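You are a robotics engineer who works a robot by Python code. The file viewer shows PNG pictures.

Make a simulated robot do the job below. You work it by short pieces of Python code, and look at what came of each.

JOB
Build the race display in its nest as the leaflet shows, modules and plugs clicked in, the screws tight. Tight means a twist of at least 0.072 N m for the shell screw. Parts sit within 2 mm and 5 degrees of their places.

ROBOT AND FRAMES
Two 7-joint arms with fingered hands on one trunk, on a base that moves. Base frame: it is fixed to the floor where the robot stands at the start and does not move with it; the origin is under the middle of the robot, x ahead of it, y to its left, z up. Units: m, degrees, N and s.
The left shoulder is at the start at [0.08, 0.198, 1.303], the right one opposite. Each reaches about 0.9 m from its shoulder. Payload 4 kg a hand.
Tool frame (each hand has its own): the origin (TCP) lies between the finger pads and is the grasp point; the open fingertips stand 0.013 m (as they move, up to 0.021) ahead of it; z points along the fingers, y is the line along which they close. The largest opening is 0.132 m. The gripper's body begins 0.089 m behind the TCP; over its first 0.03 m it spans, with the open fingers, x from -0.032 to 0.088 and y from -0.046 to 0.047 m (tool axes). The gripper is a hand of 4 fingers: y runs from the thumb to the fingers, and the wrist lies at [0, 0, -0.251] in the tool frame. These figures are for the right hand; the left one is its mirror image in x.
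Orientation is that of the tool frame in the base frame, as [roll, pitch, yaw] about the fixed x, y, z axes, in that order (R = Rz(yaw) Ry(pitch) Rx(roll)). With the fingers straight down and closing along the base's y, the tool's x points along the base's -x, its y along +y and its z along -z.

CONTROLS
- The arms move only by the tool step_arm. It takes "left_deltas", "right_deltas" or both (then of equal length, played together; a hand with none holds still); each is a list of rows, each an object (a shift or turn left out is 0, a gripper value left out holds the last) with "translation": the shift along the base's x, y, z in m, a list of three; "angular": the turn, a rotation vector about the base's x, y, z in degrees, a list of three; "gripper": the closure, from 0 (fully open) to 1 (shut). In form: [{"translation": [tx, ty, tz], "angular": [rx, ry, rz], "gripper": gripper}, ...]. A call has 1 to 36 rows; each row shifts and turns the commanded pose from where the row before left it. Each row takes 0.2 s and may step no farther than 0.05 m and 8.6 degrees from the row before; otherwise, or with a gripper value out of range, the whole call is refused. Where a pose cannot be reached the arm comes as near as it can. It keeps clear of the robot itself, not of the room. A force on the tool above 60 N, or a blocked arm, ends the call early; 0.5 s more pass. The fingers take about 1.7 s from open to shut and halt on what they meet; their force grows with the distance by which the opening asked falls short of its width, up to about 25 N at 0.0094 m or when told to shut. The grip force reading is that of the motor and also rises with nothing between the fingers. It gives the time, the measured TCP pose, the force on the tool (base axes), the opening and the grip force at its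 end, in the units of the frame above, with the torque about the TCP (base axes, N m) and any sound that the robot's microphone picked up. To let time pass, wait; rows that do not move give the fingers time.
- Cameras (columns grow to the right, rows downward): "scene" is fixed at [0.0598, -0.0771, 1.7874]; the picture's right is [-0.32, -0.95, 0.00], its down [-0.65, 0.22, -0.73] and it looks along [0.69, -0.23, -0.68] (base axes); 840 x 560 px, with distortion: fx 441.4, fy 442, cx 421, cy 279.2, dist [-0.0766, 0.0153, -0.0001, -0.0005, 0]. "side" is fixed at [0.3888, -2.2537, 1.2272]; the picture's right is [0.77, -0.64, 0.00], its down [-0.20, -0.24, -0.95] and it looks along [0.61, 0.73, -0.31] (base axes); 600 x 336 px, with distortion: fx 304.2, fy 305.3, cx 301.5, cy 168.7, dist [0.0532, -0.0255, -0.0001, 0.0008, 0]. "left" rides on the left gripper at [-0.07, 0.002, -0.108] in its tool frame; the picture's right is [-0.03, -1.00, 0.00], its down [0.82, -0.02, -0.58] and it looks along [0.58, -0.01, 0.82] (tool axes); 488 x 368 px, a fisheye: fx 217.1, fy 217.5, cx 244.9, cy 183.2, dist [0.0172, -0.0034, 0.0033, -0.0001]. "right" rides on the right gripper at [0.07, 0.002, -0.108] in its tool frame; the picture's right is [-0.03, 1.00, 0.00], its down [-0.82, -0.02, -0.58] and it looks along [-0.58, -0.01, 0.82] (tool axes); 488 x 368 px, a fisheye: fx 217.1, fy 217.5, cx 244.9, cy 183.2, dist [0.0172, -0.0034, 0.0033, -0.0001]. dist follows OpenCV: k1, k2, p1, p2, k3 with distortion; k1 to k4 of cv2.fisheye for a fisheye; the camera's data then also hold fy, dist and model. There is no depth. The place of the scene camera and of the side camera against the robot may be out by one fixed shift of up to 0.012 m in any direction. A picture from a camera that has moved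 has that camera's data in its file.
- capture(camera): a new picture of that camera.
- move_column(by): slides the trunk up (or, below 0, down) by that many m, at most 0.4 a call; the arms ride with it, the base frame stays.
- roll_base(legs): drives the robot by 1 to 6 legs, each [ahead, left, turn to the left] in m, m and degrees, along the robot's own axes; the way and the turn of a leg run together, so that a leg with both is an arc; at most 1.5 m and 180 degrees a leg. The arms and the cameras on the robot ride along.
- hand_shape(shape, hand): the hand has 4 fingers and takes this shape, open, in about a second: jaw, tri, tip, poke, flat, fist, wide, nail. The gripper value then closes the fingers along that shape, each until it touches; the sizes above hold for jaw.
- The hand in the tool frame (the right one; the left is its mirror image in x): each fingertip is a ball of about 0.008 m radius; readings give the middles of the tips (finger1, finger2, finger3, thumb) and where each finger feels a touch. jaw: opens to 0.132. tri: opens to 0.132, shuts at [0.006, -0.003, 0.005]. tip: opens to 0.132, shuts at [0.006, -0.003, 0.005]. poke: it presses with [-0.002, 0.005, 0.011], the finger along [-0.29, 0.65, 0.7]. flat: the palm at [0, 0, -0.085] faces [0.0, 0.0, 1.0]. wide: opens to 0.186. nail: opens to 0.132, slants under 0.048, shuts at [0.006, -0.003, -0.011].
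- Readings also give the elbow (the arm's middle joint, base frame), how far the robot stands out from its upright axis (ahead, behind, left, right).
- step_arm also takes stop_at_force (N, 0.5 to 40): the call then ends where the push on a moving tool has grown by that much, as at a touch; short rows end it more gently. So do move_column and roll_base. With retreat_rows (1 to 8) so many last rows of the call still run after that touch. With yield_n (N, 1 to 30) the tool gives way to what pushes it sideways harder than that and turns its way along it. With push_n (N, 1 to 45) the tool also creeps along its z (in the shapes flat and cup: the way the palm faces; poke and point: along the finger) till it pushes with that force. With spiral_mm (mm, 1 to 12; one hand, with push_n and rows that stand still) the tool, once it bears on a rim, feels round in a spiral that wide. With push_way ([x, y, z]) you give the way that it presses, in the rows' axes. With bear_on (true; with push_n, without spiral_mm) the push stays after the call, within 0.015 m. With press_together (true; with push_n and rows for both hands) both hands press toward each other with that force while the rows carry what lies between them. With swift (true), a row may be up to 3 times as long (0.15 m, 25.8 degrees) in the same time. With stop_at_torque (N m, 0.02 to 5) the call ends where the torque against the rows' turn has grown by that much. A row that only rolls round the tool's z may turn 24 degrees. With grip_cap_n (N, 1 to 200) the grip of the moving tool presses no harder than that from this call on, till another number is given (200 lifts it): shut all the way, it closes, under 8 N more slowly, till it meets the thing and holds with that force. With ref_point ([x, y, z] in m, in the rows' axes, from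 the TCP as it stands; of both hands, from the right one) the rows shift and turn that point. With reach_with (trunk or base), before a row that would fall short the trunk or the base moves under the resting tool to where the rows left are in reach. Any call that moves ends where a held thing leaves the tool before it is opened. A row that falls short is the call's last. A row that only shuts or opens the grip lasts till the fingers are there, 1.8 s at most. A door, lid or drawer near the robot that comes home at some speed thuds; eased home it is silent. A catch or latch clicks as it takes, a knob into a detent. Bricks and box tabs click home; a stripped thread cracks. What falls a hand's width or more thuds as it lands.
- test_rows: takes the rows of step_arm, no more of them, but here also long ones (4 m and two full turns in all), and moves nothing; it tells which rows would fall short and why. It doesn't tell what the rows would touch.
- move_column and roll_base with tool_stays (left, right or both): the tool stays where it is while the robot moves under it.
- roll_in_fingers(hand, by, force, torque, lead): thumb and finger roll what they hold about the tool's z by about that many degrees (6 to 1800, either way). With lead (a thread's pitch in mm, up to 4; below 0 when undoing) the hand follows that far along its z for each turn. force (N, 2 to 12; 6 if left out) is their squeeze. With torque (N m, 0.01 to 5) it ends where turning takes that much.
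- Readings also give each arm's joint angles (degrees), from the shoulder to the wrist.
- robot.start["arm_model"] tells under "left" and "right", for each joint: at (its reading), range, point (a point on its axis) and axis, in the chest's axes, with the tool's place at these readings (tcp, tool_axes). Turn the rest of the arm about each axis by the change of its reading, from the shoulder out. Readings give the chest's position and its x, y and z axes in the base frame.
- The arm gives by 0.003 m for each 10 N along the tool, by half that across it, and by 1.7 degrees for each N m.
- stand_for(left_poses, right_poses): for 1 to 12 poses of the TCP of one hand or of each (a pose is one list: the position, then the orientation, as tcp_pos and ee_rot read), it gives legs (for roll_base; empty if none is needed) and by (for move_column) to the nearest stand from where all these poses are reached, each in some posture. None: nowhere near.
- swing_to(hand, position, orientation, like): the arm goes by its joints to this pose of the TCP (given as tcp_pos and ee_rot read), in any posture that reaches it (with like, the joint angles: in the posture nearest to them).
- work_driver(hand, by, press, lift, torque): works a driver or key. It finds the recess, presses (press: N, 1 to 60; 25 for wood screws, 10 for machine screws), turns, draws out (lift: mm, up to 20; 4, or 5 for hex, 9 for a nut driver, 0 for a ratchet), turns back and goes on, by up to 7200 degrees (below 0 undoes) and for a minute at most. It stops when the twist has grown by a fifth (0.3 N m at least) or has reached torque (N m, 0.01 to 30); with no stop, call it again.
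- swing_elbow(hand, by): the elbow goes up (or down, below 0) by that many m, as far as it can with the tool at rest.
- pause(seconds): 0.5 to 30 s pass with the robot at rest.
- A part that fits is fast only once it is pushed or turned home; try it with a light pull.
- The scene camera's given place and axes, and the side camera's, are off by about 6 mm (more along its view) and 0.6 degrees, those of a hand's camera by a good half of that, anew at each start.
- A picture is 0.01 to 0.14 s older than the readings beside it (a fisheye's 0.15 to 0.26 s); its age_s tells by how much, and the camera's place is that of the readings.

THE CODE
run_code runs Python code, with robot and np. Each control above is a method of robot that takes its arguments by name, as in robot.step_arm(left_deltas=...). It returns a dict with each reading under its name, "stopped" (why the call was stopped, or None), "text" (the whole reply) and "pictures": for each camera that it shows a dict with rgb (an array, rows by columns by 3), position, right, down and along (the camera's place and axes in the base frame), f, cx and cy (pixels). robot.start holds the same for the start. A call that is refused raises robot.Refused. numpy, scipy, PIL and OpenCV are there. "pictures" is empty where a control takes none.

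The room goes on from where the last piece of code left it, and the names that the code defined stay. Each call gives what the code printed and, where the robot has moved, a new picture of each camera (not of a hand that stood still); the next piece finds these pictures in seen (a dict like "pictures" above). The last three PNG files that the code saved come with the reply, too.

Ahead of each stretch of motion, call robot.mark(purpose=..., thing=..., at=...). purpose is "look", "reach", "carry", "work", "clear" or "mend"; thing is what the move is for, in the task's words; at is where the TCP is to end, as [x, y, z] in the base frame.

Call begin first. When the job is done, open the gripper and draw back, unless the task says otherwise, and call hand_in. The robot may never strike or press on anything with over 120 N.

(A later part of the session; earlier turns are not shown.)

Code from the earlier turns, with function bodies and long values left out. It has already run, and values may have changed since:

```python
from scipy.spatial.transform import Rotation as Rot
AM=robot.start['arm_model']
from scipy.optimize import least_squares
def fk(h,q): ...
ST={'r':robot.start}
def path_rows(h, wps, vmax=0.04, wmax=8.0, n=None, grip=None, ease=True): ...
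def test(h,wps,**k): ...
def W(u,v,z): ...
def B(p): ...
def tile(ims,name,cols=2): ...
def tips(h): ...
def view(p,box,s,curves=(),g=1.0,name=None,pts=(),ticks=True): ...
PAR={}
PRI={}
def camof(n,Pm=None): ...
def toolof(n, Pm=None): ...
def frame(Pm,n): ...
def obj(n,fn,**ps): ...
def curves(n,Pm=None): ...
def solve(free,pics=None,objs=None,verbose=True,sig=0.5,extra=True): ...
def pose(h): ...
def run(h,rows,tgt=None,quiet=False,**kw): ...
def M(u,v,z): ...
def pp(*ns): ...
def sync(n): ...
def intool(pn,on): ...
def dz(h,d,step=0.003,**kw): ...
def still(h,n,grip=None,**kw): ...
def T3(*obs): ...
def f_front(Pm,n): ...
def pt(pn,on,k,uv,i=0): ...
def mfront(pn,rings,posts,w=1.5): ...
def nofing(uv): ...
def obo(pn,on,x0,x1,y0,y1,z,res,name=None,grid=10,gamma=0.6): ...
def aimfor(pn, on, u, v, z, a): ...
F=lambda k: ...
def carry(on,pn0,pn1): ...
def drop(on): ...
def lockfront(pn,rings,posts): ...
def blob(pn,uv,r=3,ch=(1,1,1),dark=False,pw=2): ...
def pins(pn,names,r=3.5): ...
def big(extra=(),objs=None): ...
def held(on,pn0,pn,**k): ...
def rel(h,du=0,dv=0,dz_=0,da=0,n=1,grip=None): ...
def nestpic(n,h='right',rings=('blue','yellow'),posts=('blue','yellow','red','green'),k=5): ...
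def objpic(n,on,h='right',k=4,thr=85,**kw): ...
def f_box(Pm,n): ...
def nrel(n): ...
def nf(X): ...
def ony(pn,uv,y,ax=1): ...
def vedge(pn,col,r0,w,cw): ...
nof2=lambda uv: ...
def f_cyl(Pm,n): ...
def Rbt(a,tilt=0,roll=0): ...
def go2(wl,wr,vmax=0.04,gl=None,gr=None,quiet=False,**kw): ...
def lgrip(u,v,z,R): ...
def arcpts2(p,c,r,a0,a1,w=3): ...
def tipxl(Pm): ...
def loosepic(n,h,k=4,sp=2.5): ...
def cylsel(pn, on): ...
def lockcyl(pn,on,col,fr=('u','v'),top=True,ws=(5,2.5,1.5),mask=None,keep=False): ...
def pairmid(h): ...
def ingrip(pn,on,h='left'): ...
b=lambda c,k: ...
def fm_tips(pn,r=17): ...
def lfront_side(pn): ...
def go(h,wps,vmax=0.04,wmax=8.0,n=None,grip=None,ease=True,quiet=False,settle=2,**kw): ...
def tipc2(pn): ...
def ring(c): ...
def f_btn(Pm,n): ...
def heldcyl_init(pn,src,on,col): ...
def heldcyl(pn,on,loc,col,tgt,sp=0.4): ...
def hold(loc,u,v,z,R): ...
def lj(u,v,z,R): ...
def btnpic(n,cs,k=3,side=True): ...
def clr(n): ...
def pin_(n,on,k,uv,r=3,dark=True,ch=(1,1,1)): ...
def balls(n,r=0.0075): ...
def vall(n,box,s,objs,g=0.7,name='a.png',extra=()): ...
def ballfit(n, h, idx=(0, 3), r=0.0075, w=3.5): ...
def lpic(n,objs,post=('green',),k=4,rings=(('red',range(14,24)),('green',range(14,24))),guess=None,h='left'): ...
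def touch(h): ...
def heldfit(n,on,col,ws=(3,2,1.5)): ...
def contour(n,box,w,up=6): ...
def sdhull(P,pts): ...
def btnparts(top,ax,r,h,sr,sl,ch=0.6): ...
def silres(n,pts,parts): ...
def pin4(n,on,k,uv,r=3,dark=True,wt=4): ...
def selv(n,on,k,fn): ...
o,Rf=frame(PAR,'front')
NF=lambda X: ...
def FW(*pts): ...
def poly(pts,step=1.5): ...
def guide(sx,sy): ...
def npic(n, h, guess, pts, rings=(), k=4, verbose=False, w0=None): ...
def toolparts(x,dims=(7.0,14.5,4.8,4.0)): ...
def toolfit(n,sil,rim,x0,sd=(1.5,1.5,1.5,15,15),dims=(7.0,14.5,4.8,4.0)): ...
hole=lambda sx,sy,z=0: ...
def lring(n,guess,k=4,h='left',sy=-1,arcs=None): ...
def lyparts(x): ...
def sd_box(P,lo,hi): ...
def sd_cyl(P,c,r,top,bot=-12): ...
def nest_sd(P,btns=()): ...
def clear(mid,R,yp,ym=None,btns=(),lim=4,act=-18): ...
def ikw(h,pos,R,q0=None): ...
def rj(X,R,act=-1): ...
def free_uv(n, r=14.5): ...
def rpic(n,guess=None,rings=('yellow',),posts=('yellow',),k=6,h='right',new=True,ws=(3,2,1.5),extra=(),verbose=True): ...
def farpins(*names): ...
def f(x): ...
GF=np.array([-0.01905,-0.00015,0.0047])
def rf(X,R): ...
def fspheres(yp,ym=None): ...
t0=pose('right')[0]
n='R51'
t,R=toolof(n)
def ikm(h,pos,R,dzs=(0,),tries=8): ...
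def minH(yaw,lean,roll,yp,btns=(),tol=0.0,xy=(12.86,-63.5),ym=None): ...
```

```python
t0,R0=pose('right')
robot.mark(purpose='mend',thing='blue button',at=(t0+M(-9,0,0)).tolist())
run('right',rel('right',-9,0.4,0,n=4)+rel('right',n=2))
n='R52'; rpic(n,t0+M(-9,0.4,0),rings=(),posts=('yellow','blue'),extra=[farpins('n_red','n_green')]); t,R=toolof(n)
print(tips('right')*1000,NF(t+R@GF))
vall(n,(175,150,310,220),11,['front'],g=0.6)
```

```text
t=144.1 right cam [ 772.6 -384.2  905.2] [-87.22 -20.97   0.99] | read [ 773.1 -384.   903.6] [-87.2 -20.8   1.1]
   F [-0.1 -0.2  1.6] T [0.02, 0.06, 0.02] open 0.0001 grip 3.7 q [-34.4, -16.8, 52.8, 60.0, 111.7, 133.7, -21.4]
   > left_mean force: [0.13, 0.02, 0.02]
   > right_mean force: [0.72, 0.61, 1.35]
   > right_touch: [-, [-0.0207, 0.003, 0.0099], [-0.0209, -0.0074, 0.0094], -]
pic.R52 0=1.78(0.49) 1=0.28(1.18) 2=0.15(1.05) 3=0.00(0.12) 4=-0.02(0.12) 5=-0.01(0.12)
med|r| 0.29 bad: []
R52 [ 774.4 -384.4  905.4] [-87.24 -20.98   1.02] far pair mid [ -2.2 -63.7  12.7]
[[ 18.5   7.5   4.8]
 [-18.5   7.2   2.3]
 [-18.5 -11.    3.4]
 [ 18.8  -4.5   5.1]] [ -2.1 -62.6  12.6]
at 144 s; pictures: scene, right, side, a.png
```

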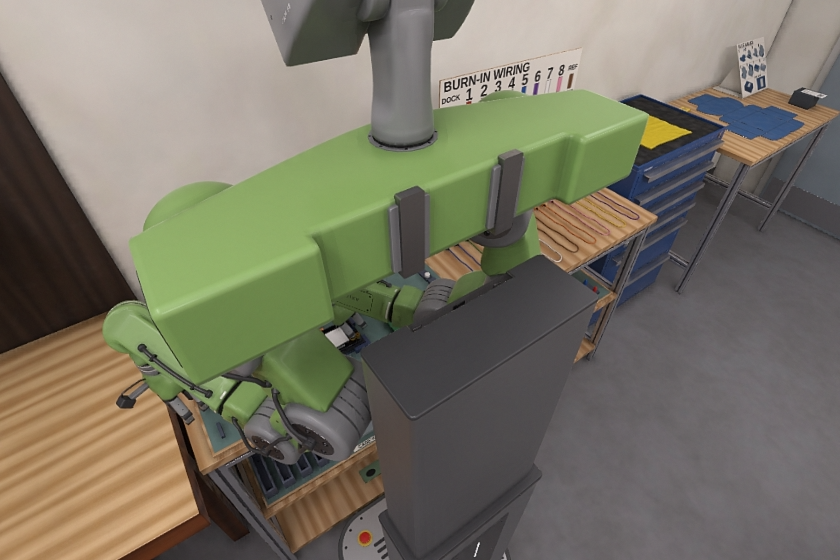

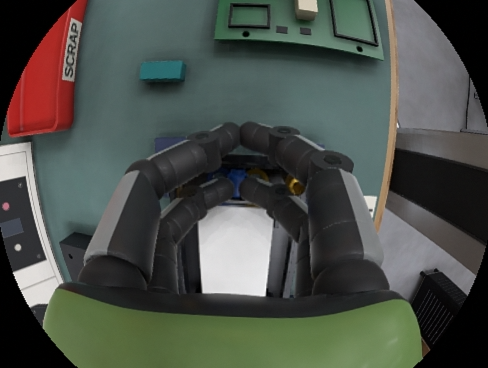

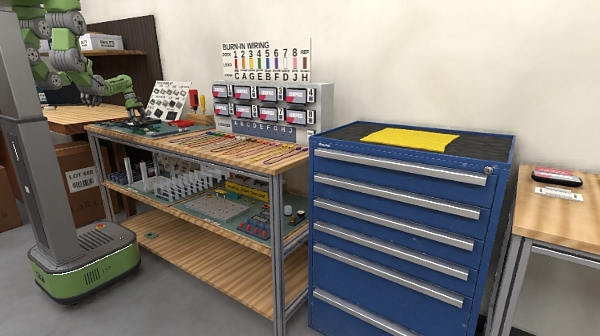

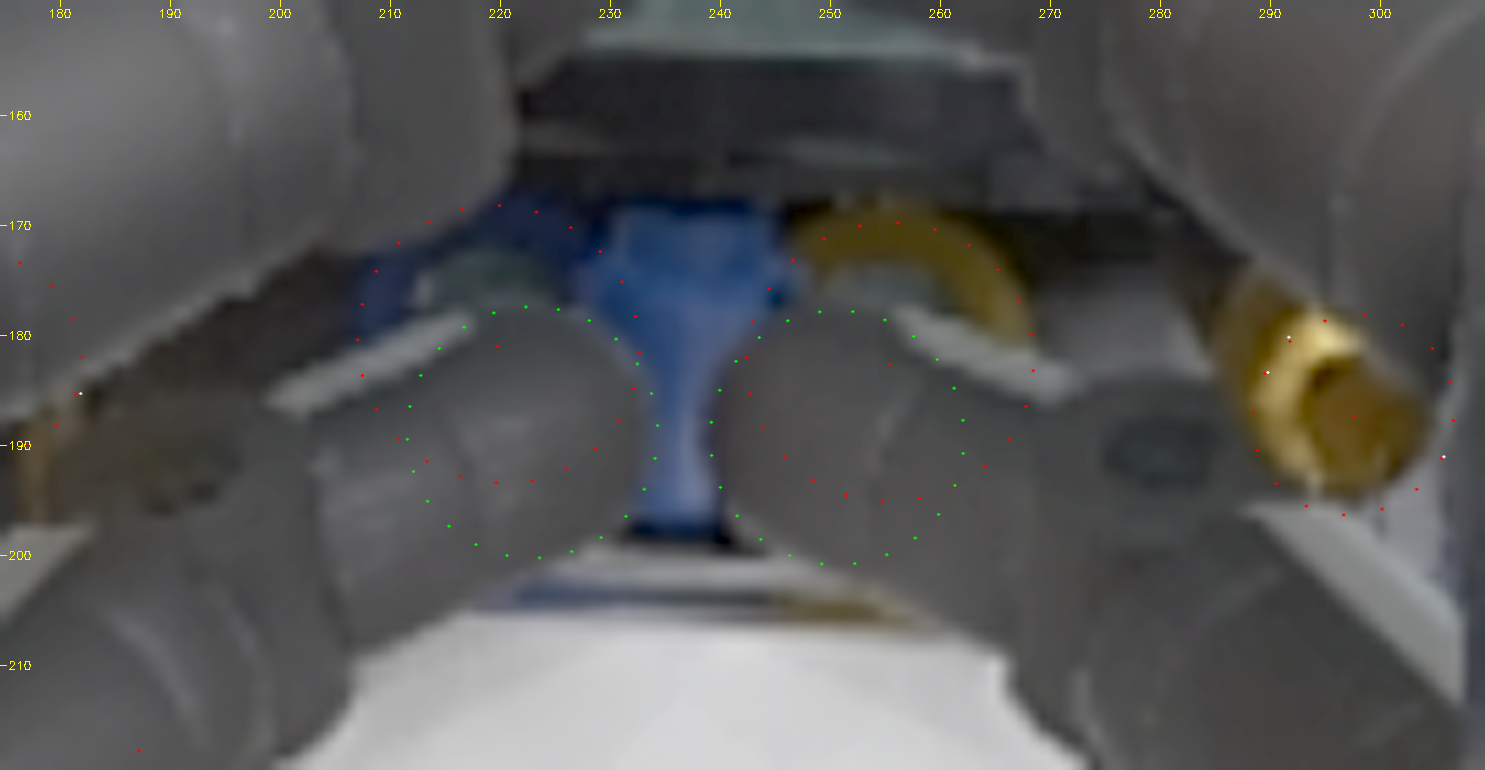

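```python
RP_=Rbt(-88.5,-36)
tg=rf(FW((-0.4,-63.6,12.5))[0],RP_)
print(clear((-0.4,-63.6,12.5),RP_,18),clear((-0.4,-62.6,12.5),Rbt(-87.5,-23),18))
rows=rel('right',n=1,grip=0.85)[:0]+path_rows('right',[tg],0.004,3.5,grip=0.85)+rel('right',n=2)
run('right',rows,tg)
n='R53'; rpic(n,tg[0],rings=('yellow',),posts=('yellow','blue'),extra=[farpins('n_red','n_green')]); t,R=toolof(n)
print(tips('right')*1000,NF(t+R@GF))
vall(n,(170,150,315,225),10,['front'],g=0.6)
```

```text
{'post': 0.2, 'pin': 1.6, 'guide': 0.1, 'stack': 3.1, 'lip': 3.1} {'post': -2.4, 'pin': 3.8, 'guide': 0.1, 'stack': 3.4, 'lip': 3.8}
t=146.3 right cam [ 774.5 -381.4  909.1] [-88.8  -36.12   0.11] | read [ 775.3 -380.1  907.7] [-88.7 -36.1   0.2] | aim [ 775.8 -382.   909.1] [-88.5 -36.   -0. ]
   F [ 0.7  1.7 -0.4] T [0.02, -0.01, -0.11] open 0.0204 grip 0.0 q [-40.7, -6.2, 51.1, 42.9, 95.6, 142.0, -20.5]
   > left_mean force: [-0.19, -0.12, -0.13]
   > right_mean force: [0.31, 2.97, -0.82]
   > right_touch: [-, [-0.013, 0.0335, -0.0001], -, -]
pic.R53 0=1.15(0.32) 1=0.49(0.33) 2=-0.55(0.67) 3=0.01(0.12) 4=-0.02(0.12) 5=0.01(0.11)
med|r| 0.16 bad: []
R53 [ 775.8 -381.2  908.6] [-88.81 -36.12   0.13] far pair mid [ -0.4 -63.9  12.3]
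[[ 17.5  18.3   5.3]
 [-17.4  18.5   6.2]
 [-18.6 -18.3   5. ]
 [ 18.5 -17.4   4.6]] [ -0.3 -62.9  12. ]
at 146 s; pictures: scene, right, side, a.png
```

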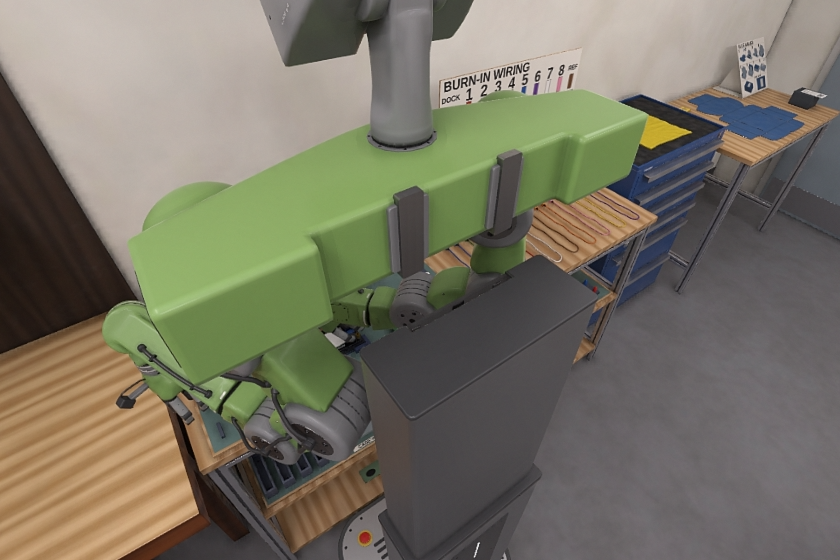

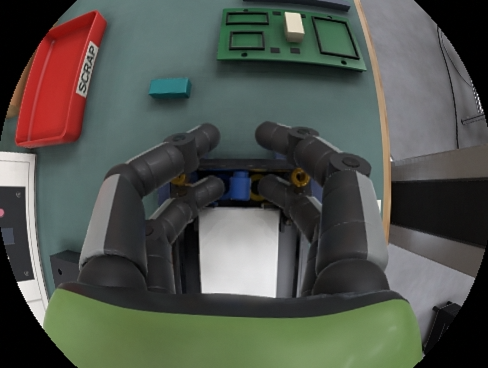

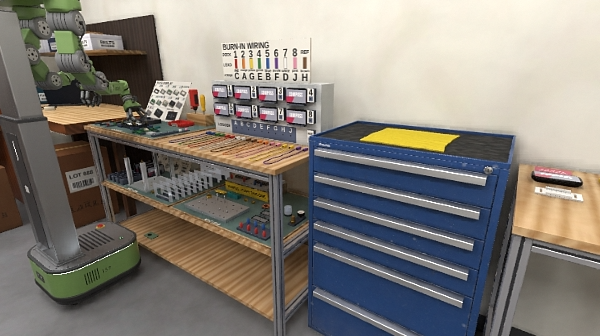

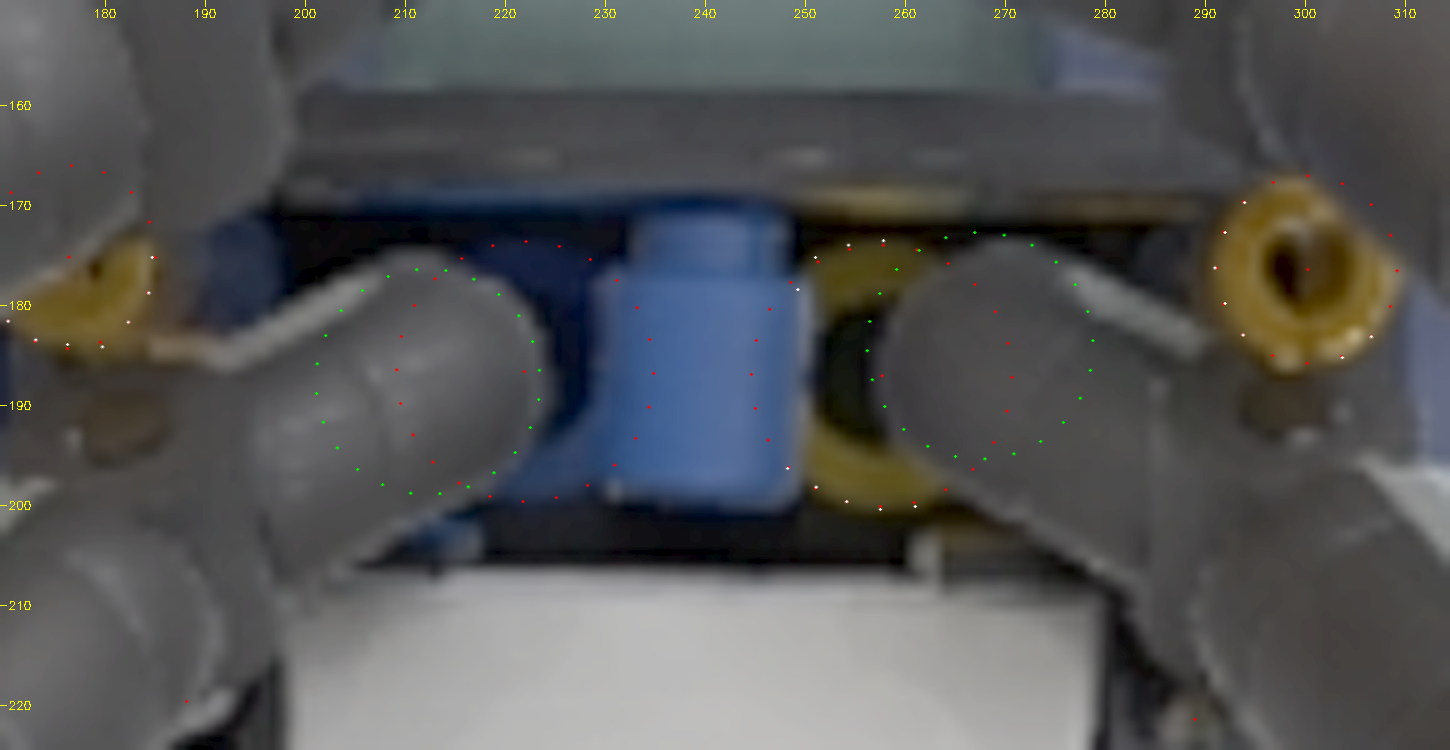

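```python
t0,R0=pose('right')
run('right',rel('right',0.2,0.3,-4.6,n=3)+rel('right',n=2),stop_at_force=7)
n='R54'; rpic(n,t0+M(0.2,0.3,-4.6),rings=('yellow',),posts=('yellow','blue'),extra=[farpins('n_red','n_green')]); t,R=toolof(n)
def touches(h):
    l=touch(h); out=[]
    if l is None: return [None]*4
    return eval(l.split(':',1)[1].replace(' -,',' None,').replace('[-,','[None,').replace(', -]',', None]').replace(' -,',' None,'))
print(tips('right')*1000,NF(t+R@GF),[None if c is None else NF(t+R@np.array(c)) for c in touches('right')])
vall(n,(170,150,315,225),10,['front'],g=0.6)
```

```text
t=147.4 right cam [ 775.1 -381.9  902.9] [-88.98 -35.92   0.38] | read [ 774.  -380.4  903.1] [-88.9 -35.8   0.3]
   F [ 0.1 -2.   3. ] T [0.06, -0.11, -0.04] open 0.0203 grip 0.1 q [-40.7, -5.7, 49.9, 43.3, 96.4, 141.0, -19.5]
   > left_mean force: [0.24, 0.05, 0.1]
   > right_mean force: [0.22, -1.57, 3.47]
   > right_touch: [-, [-0.0219, 0.0298, -0.0041], [-0.025, -0.0277, -0.0043], -]
pic.R54 0=0.15(0.36) 1=0.60(0.33) 2=0.93(1.00) 3=0.01(0.12) 4=-0.00(0.12) 5=-0.00(0.11)
med|r| 0.18 bad: []
R54 [ 775.4 -381.4  903.8] [-88.99 -35.91   0.39] far pair mid [ -0.7 -64.    7.6]
[[ 17.5  18.3   5.3]
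 [-19.1  18.2   5.1]
 [-18.6 -18.3   5. ]
 [ 18.5 -17.4   4.6]] [ -0.6 -63.    7.3] [None, array([-30.8, -56.4,  12.6]), array([ 26.6, -52. ,  11.2]), None]
at 148 s; pictures: scene, right, side, a.png
```

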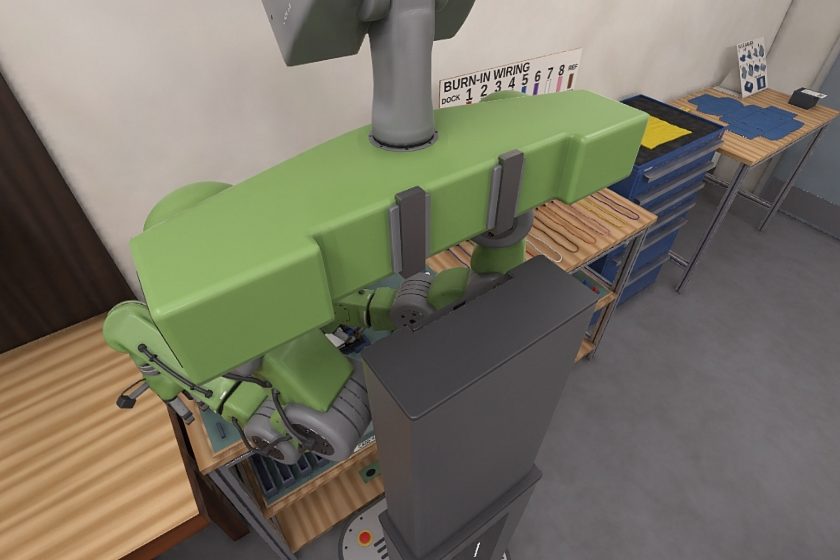

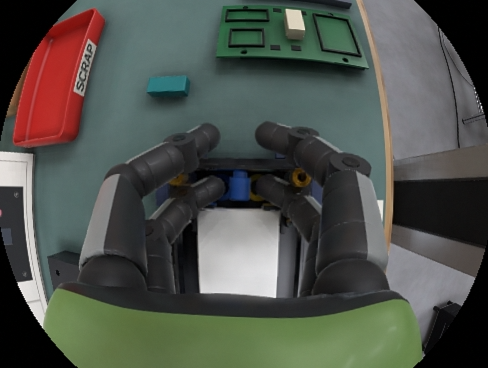

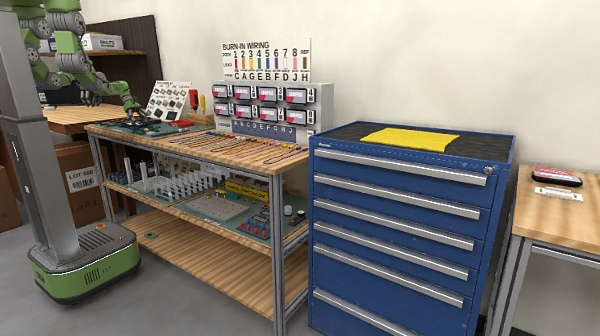

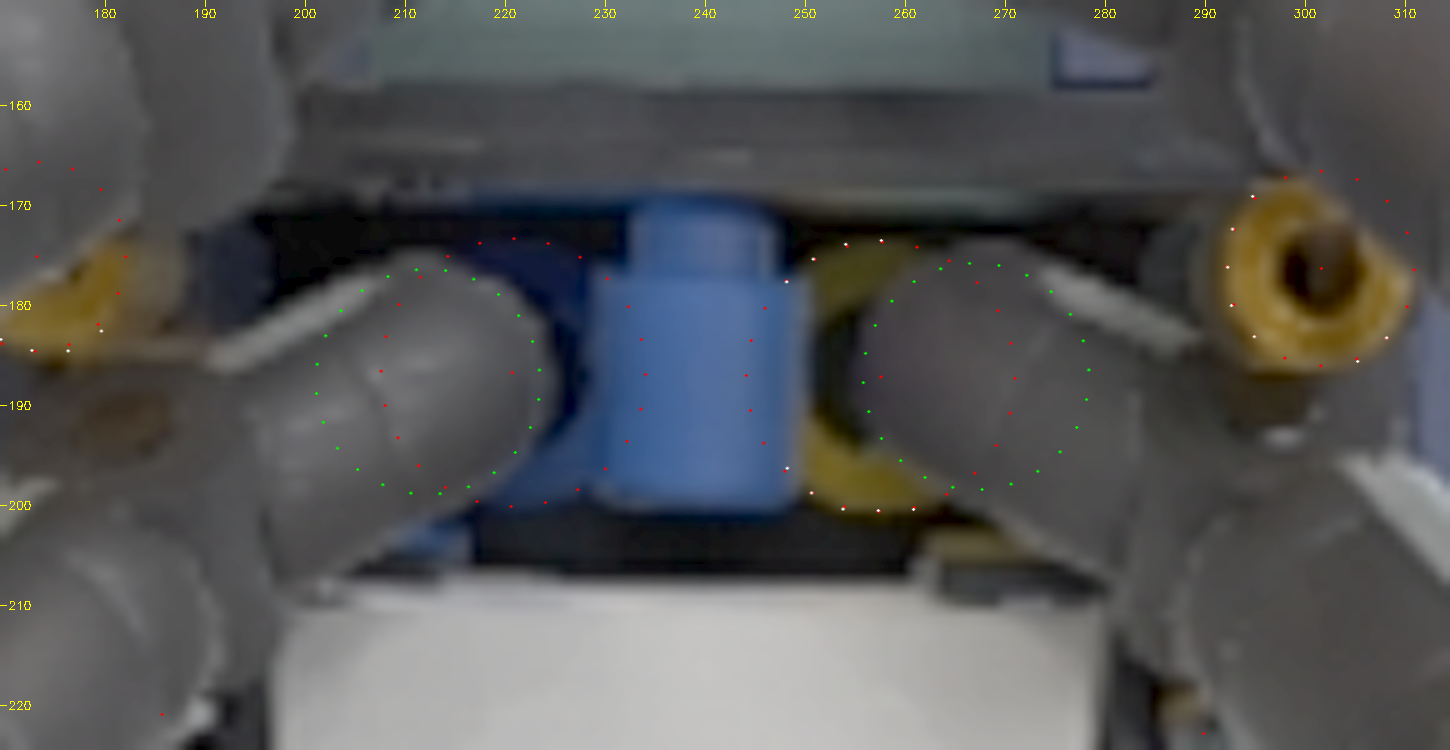

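```python
t0,R0=pose('right')
still('right',1,grip=1.0,grip_cap_n=4,quiet=True); still('right',2,grip=1.0)
n='R55'; rpic(n,t0,rings=('yellow',),posts=('yellow',),extra=[farpins('n_red','n_green')]); t,R=toolof(n)
print(tips('right')*1000,NF(t+R@GF),[None if c is None else NF(t+R@np.array(c)) for c in touches('right')])
vall(n,(190,155,295,215),12,['front'],g=0.6)
```

```text
t=149.3 right cam [ 775.2 -382.   902.8] [-88.91 -35.96   0.33] | read [ 774.3 -380.3  902.9] [-88.8 -35.8   0.3]
   F [ 0.7 -1.   2.8] T [0.03, -0.08, -0.03] open 0.0023 grip 4.3 q [-40.7, -5.8, 49.9, 43.3, 96.4, 141.0, -19.5]
   > left_mean force: [-0.07, -0.1, -0.1]
   > right_mean force: [1.3, -1.07, 2.72]
   > right_touch: [-, [-0.019, 0.0057, 0.0058], [-0.0213, -0.0118, 0.0047], -]
pic.R55 0=0.46(0.62) 1=-0.05(0.35) 2=0.16(1.35) 3=0.01(0.12) 4=-0.01(0.12) 5=0.00(0.12)
med|r| 0.17 bad: []
R55 [ 775.7 -382.1  902.9] [-88.91 -35.96   0.34] far pair mid [ -0.5 -64.8   6.8]
[[ 17.7   5.8   3.8]
 [-18.3  12.3   4.7]
 [-18.2 -13.1   6.4]
 [ 18.1  -5.8   4.2]] [ -0.3 -63.8   6.4] [None, array([ -6.2, -64.6,   5.5]), array([ 11.2, -61.6,   5.1]), None]
at 149 s; pictures: scene, right, side, a.png
```

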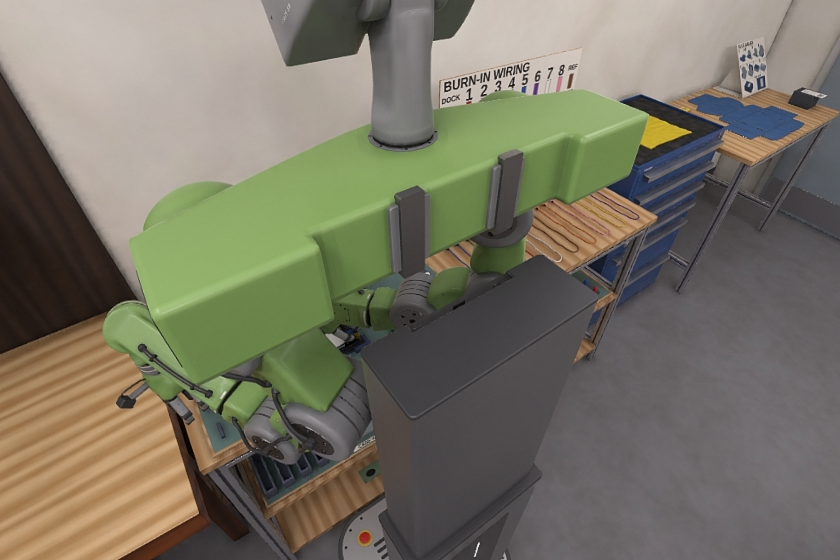

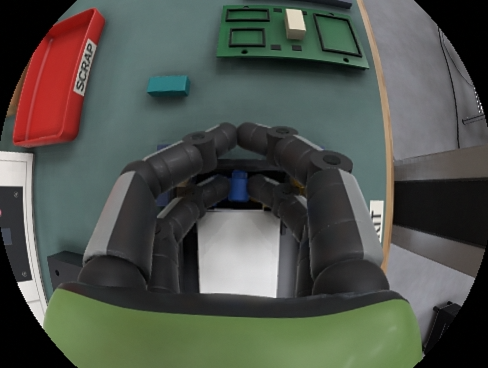

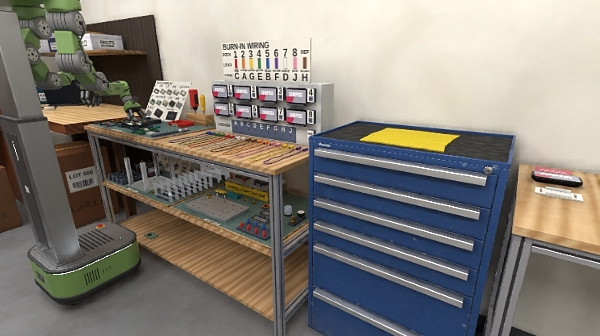

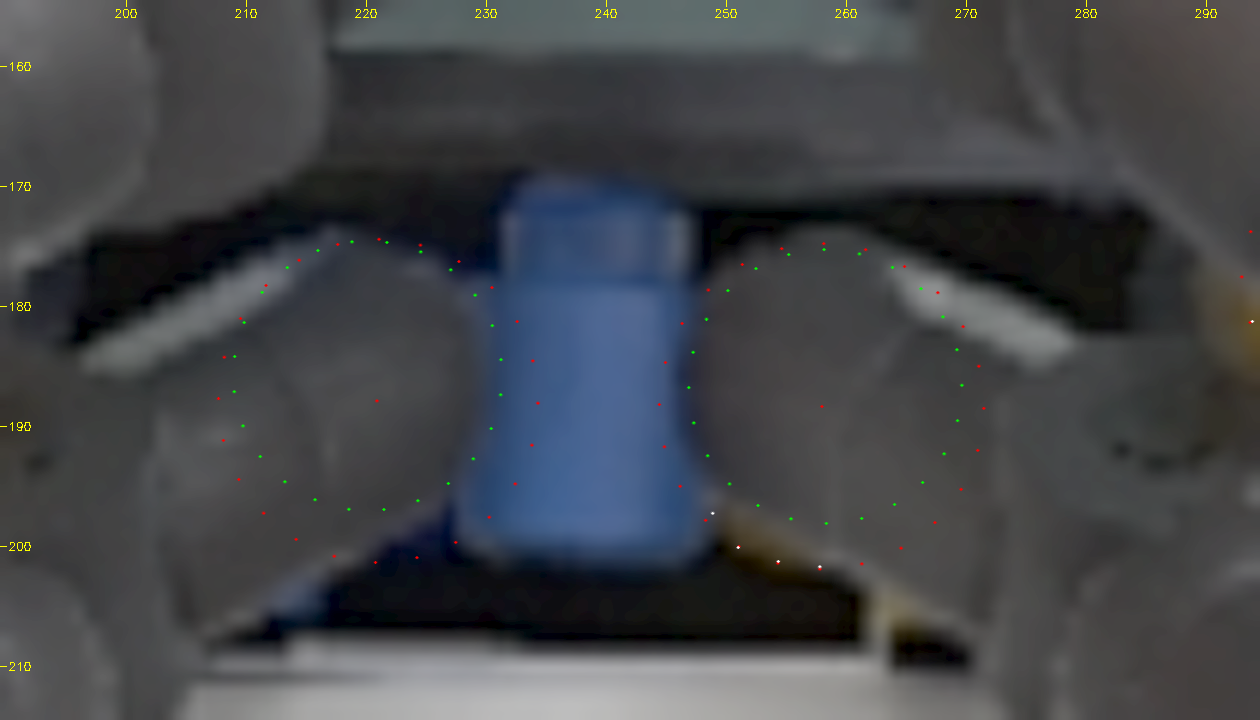

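```python
t0,R0=pose('right')
run('right',rel('right',0,1.0,3,n=2)+rel('right',0,1,5,n=2)+rel('right',n=2))
n='R56'; rpic(n,t0+M(0,2,8),rings=(),posts=('yellow',),extra=[farpins('n_red','n_green')]); t,R=toolof(n)
print(tips('right')*1000,NF(t+R@GF))
tile([view(camof('R55'),(205,160,275,210),13,g=0.6),view(camof(n),(205,160,275,210),13,g=0.6)],'a.png')
```

```text
t=150.6 right cam [ 775.4 -380.3  910.2] [-88.78 -36.02   0.14] | read [ 774.2 -379.8  909.8] [-88.7 -36.1   0.1]
   F [-1.6 -0.7 -0.1] T [-0.01, 0.03, 0.03] open 0.0023 grip 4.1 q [-40.9, -6.4, 51.7, 42.8, 95.1, 142.6, -21.0]
   > left_mean force: [0.25, -0.27, 0.17]
   > right_mean force: [-0.19, 0.08, -0.29]
   > right_touch: [-, [-0.0188, 0.0067, 0.0067], [-0.0197, -0.007, 0.0081], -]
pic.R56 0=0.11(0.64) 1=-0.61(0.46) 2=0.01(1.47) 3=-0.01(0.12) 4=-0.00(0.12) 5=0.00(0.12)
med|r| 0.02 bad: []
R56 [ 775.4 -380.9  910.2] [-88.78 -36.03   0.14] far pair mid [ -0.9 -63.6  14. ]
[[ 17.7   5.8   3.8]
 [-17.   11.7   6.2]
 [-18.2 -13.1   6.4]
 [ 18.1  -5.8   4.2]] [ -0.7 -62.6  13.6]
at 151 s; pictures: scene, right, side, a.png
```

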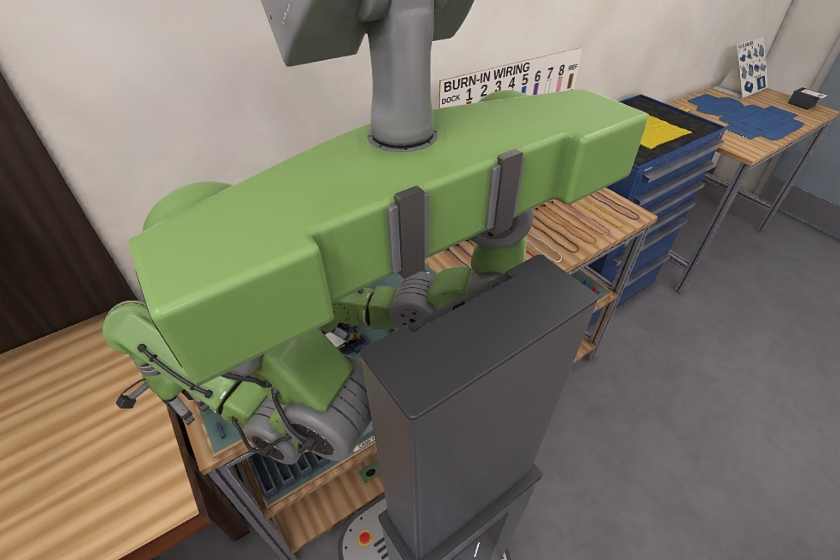

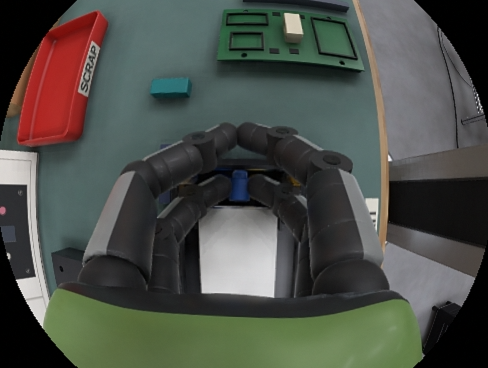

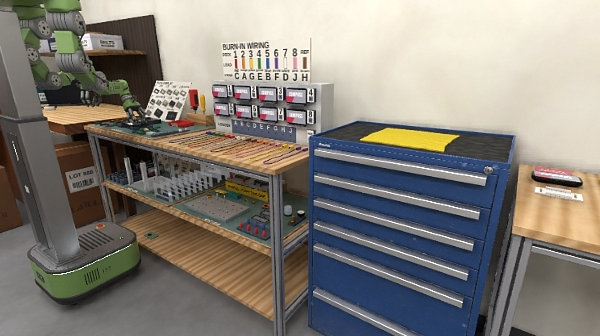

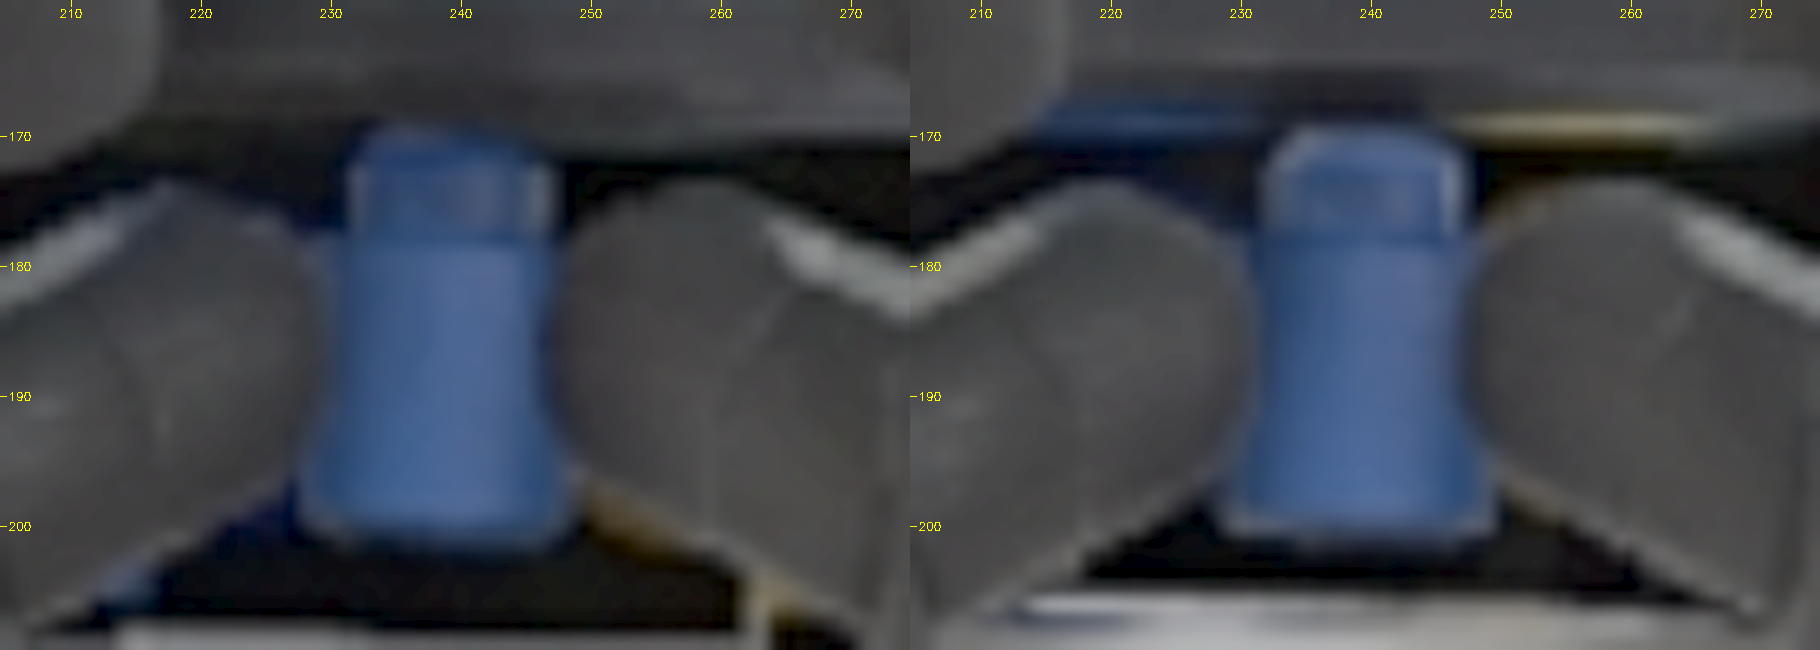

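```python
cor_=lambda n,b,s=5: view(camof(n),b,s,g=0.5)
tile([view(camof('L2'),(100,60,330,230),4,g=0.5),view(camof('L3'),(100,0,330,170),4,g=0.5),view(camof('L13'),(80,160,310,260),4,g=0.5),view(camof('L11'),(90,110,320,210),4,g=0.5)],'a.png')
```

```text
at 151 s; pictures: a.png
```

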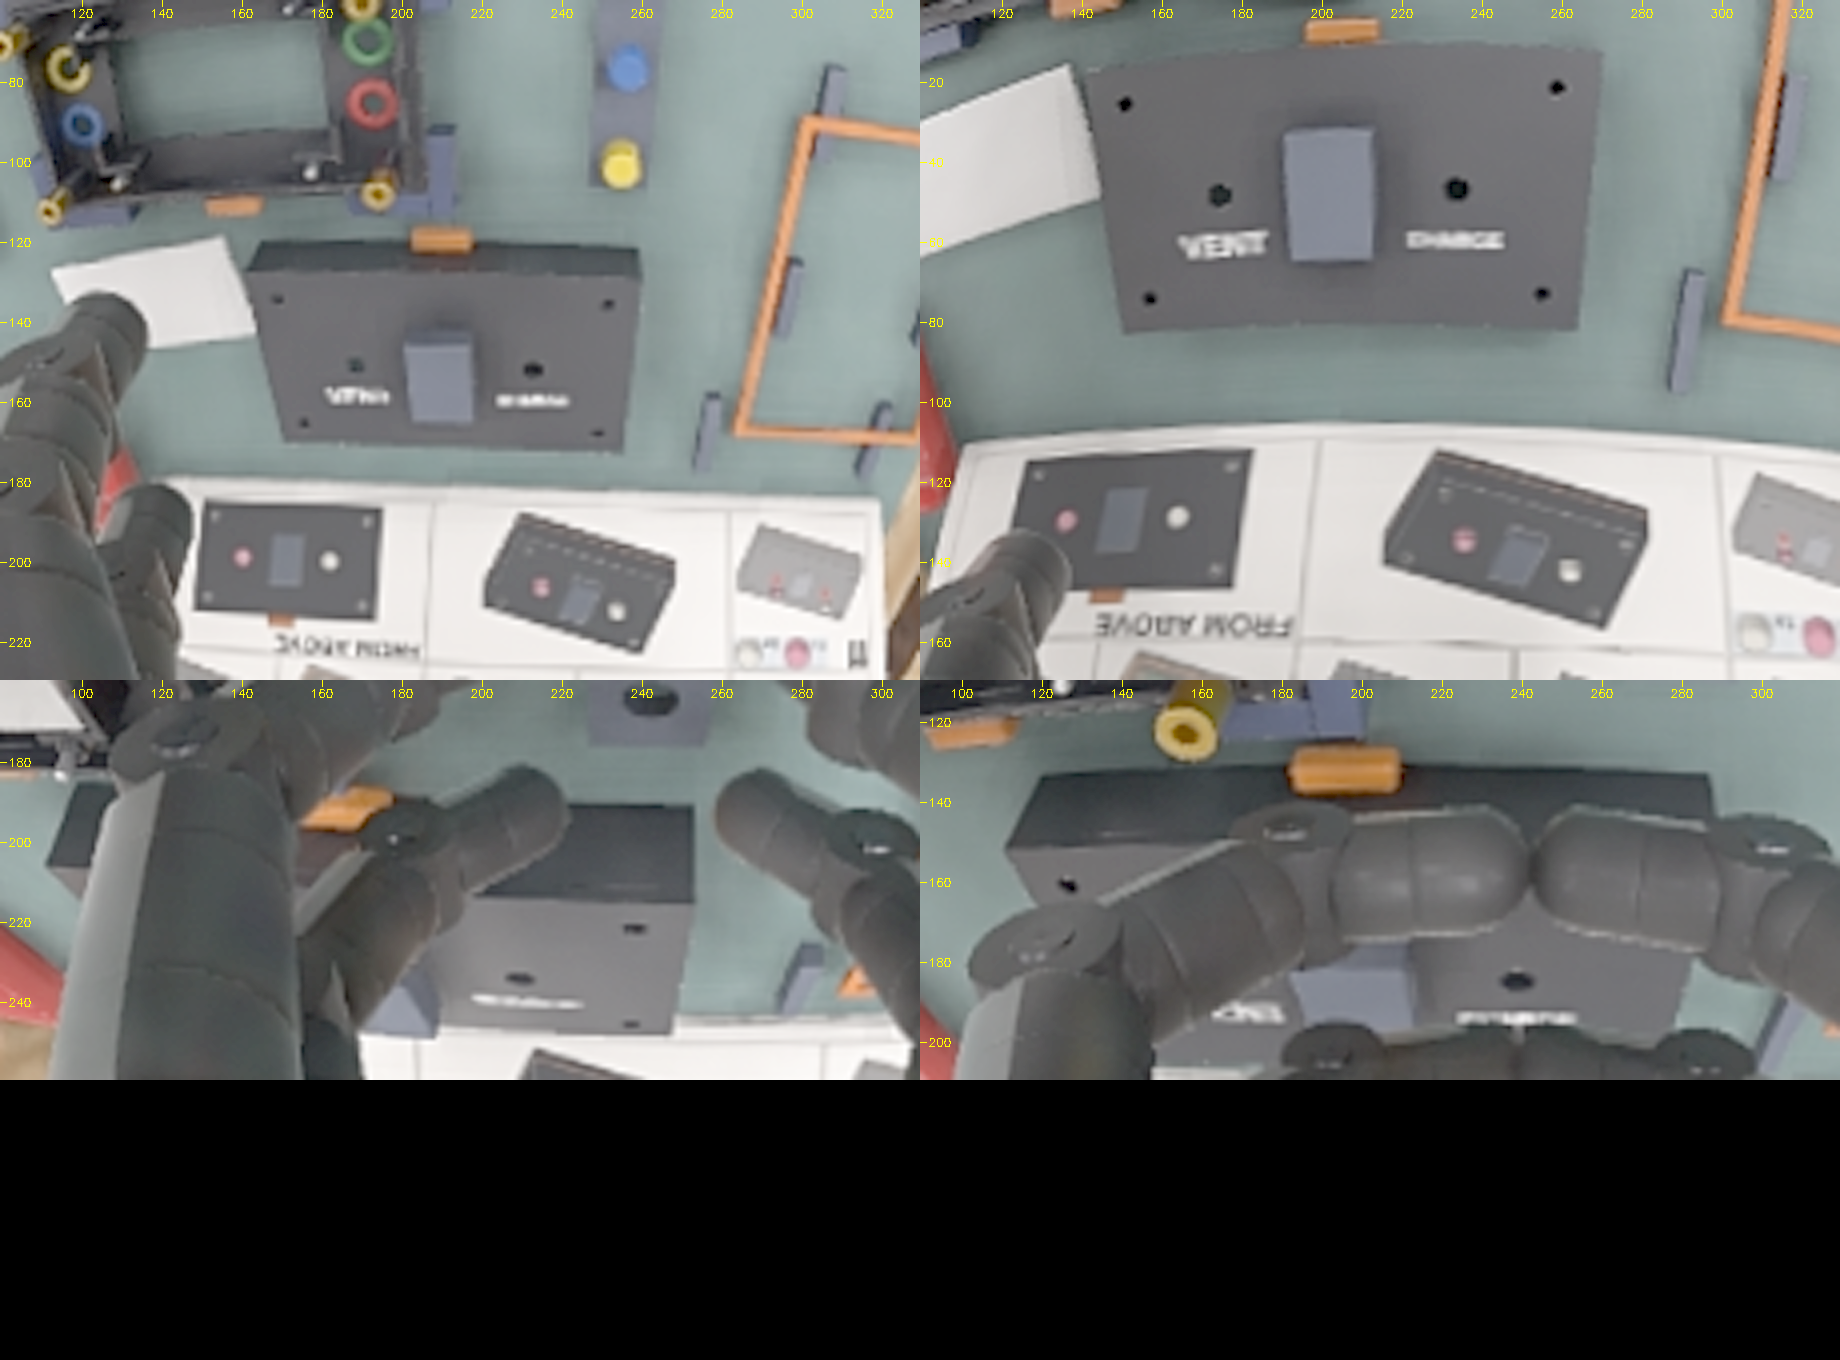

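```python
def f_back(Pm,n):
    g=lambda k:Pm[n+'.'+k]; C={}
    for nm,sx,sy in (('fr',1,-1),('nr',-1,-1),('fl',1,1),('nl',-1,1)):
        C['t_'+nm]=np.array([[sx*g('L')/2,sy*g('W')/2,0.]]); C['b_'+nm]=np.array([[sx*g('L')/2,sy*g('W')/2,-g('H')]]); C['s_'+nm]=np.array([[sx*g('sx'),sy*g('sy'),0.]])
    C['charge']=np.array([[g('px'),g('py'),0.]]); C['vent']=np.array([[g('px'),-g('py'),0.]])
    for nm,sx,sy in (('fr',1,-1),('nr',-1,-1),('fl',1,1),('nl',-1,1)): C['h_'+nm]=np.array([[g('hx0')+sx*g('hx'),sy*g('hy'),g('hz')]])
    return C
obj('back',f_back,u=910,v=-220,z=900,a=0,L=100,W=164,H=30,sx=36.2,sy=70.1,px=0,py=38,hx0=0,hx=22,hy=14,hz=12)
D={'L2':{'t_nr':(160.3,127.3),'t_nl':(259.6,128.8),'t_fr':(170,169.4),'t_fl':(255.2,172.4),'b_nr':(164.3,120),'b_nl':(258.8,121.5),'s_nr':(168.8,134.2),'s_nl':(251.4,135.3),'s_fr':(175.5,165),'s_fl':(248.8,167.6),'charge':(232.7,151.8),'vent':(188.4,150.6),'h_nr':(200.3,145),'h_nl':(217.4,145.2),'h_fr':(202.2,164.5),'h_fl':(217.2,164.7)},
 'L3':{'t_nr':(140.7,17),'t_nl':(270,11.8),'t_fr':(150.3,82.7),'t_fl':(263.7,82),'s_nr':(150.7,25.3),'s_nl':(258.7,21.2),'s_fr':(156.9,74),'s_fl':(254.9,72.8),'charge':(233.6,46.6),'vent':(174.4,48.2),'h_nr':(190.2,31.7),'h_nl':(213,31),'h_fr':(192.2,64.8),'h_fl':(213.2,64.6)},
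 'L13':{'t_nr':(90.6,205.4),'t_nl':(253,214.7),'b_nl':(252.8,190.6),'b_nr':(96.5,185.3),'t_fl':(247.4,248),'s_nl':(238.2,221.5),'s_fl':(237.2,245.2),'charge':(209.4,233.8)},
 'L11':{'t_nr':(110.7,151.3),'b_nr':(120,133),'b_nl':(286.6,132.8),'s_nr':(126.3,160.7),'charge':(238.7,184.6)}}
for pn in D:
    for k,uv in D[pn].items(): pt(pn,'back',k,uv)
for i in range(3): PRI[f'pic.L3.{i}']=(PAR[f'pic.L2.{i}'],3)
solve(['back','pic.L3'],list(D),['back'],True,extra=False)
C=curves('back'); print({k:np.round(B(C[k][0])*1000,1).tolist() for k in ('t_nl','t_nr','b_nl','s_nl')})
```

```text
pic.L3 0=-1.44(0.99) 1=0.70(0.65) 2=2.81(1.61) 3=-0.00(0.08) 4=0.01(0.08) 5=0.01(0.08)
back u=906.70(1.02) v=-219.82(0.40) z=899.01(0.74) a=-0.69(0.20) L=99.37(1.13) W=166.79(0.96) H=25.35(0.92) sx=36.25(0.54) sy=70.45(0.50) px=0.06(0.74) py=39.61(0.58) hx0=0.01(0.98) hx=22.68(0.60) hy=14.14(0.57) hz=10.92(1.98)
med|r| 0.2 bad: [(('L13', 'back', 'b_nr'), 0.8)]
{'t_nl': [858.0, -135.8, 899.0], 't_nr': [856.0, -302.6, 899.0], 'b_nl': [858.0, -135.8, 873.7], 's_nl': [871.3, -148.9, 899.0]}
at 151 s; pictures: none, as the robot has not moved
```

```python
def bodypts(h):
    s=1 if h=='right' else -1; out=[]
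    for x in (-26,0,26):
        for y in (-38,0,38):
            for z in (-97,-125,-160): out.append((x,y,z,10))
    for y in (-14,14):
        for x,z in ((75,-105),(84,-115),(60,-110)): out.append((s*x,y,z,9))
    for x in (-18,18):
        for y in (-42,42):
            for z in (-55,-70,-85): out.append((x,y,z,12))
    return np.array(out,float)
OBST={}   # name: function(points in bench mm) -> distance
def world_sd(Pb):
    D=nest_sd((W(Pb[:,0],Pb[:,1],Pb[:,2]).T*1e-3-frame(PAR,'front')[0])@Rf*1000); D.pop('mat'); D['mat']=Pb[:,2]-871.5
    for k,f in OBST.items(): D[k]=f(Pb)
    return D
A_=np.array
OBST['back']=lambda P:np.minimum(sd_box(P,A_([857,-303,870]),A_([957,-136,899])),sd_box(P,A_([884,-234,870]),A_([929.5,-205.5,911])))
OBST['holder']=lambda P:sd_box(P,A_([677,-158,870]),A_([830,-133,877]))
OBST['green']=lambda P:sd_cyl(P,(733.9,-145.5),7.2,892,870); OBST['red']=lambda P:sd_cyl(P,(693.5,-144.6),7.2,892,870)
OBST['yellow']=lambda P:sd_box(P,A_([761,-216,870]),A_([782,-200,885.5]))
OBST['tray']=lambda P:sd_box(P,A_([930,-565,870]),A_([1050,-410,905]))
def pathclear(h,rows,yp,ym=None,lim=8,start=None):
    p,R=start or pose(h); S=np.vstack([fspheres(yp,ym),bodypts(h)]); best={}
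    for i,w in enumerate(rows):
        for k in range(2):
            p=p+np.array(w['translation'])/2; R=Rot.from_rotvec(np.array(w.get('angular',[0,0,0]))/2,degrees=True).as_matrix()@R
            for nm,v in world_sd(B(p+S[:,:3]*1e-3@R.T)*1000).items():
                m=(v-S[:,3]).min()
                if m<best.get(nm,(lim,))[0]: best[nm]=(round(float(m),1),i,int((v-S[:,3]).argmin()>=len(S)-len(bodypts(h))))
    return best
DIM=(7.2,15,4.9,4.2)
sil=[(240,169.3),(235,169.8),(244.5,170),(231.8,174),(247.3,174),(228.5,198.5),(249.8,198.5),(233,201),(239,201.3),(245,201.2)]
topb,axb,Pb_,xb_=toolfit('R56',sil,[],[-27,-0.3,3.3,54,0],(2,1,1.2,2,4),DIM); leb=topb+axb*0.0192; print(leb*1000)
RS=Rbt(-180,48)
def se(u,v,z,R,loc=None): return (M(u,v,z)-R@(leb if loc is None else loc),R)
p1=B(pose('right')[0]+pose('right')[1]@leb)*1000; print(p1)
wps=[se(p1[0],p1[1]+2,932,pose('right')[1]),se(815,-275,958,Rbt(-130,2)),se(868,-178,935,Rbt(-175,42)),se(872,-164,910,RS)]
rows=path_rows('right',wps,0.025,7); print(len(rows),pathclear('right',rows,12.5,6.5)); test('right',wps,vmax=0.025,wmax=7)
print('final',pathclear('right',rel('right',0,0,-11),16,16,start=wps[-1]),'axis',np.round(B(RS@axb),3))
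```

```text
fit [-23.82  -0.37  -1.78  56.34   1.98] sd [1.17 0.3  1.84 3.6  1.18] rms 0.33
[-7.8434  0.2925  8.8419]
[ 775.0642 -379.7824  898.4365]
21 {'post': (1.0, 0, 0), 'pin': (6.7, 0, 0), 'guide': (4.7, 0, 0), 'stack': (7.5, 0, 0), 'lip': (6.4, 0, 0), 'back': (-2.9, 20, 0)}
21 every row is in reach
right fingertips at the last pose, as now bent (base frame): [[0.861, 0.085, 0.894], [0.884, 0.097, 0.92], [0.89, 0.073, 0.92], [0.864, 0.073, 0.894]]
final {'back': (-2.9, 0, 0), 'mat': (2.9, 0, 0)} axis [-0.146  0.035 -0.989]
at 151 s; pictures: scene, side
```

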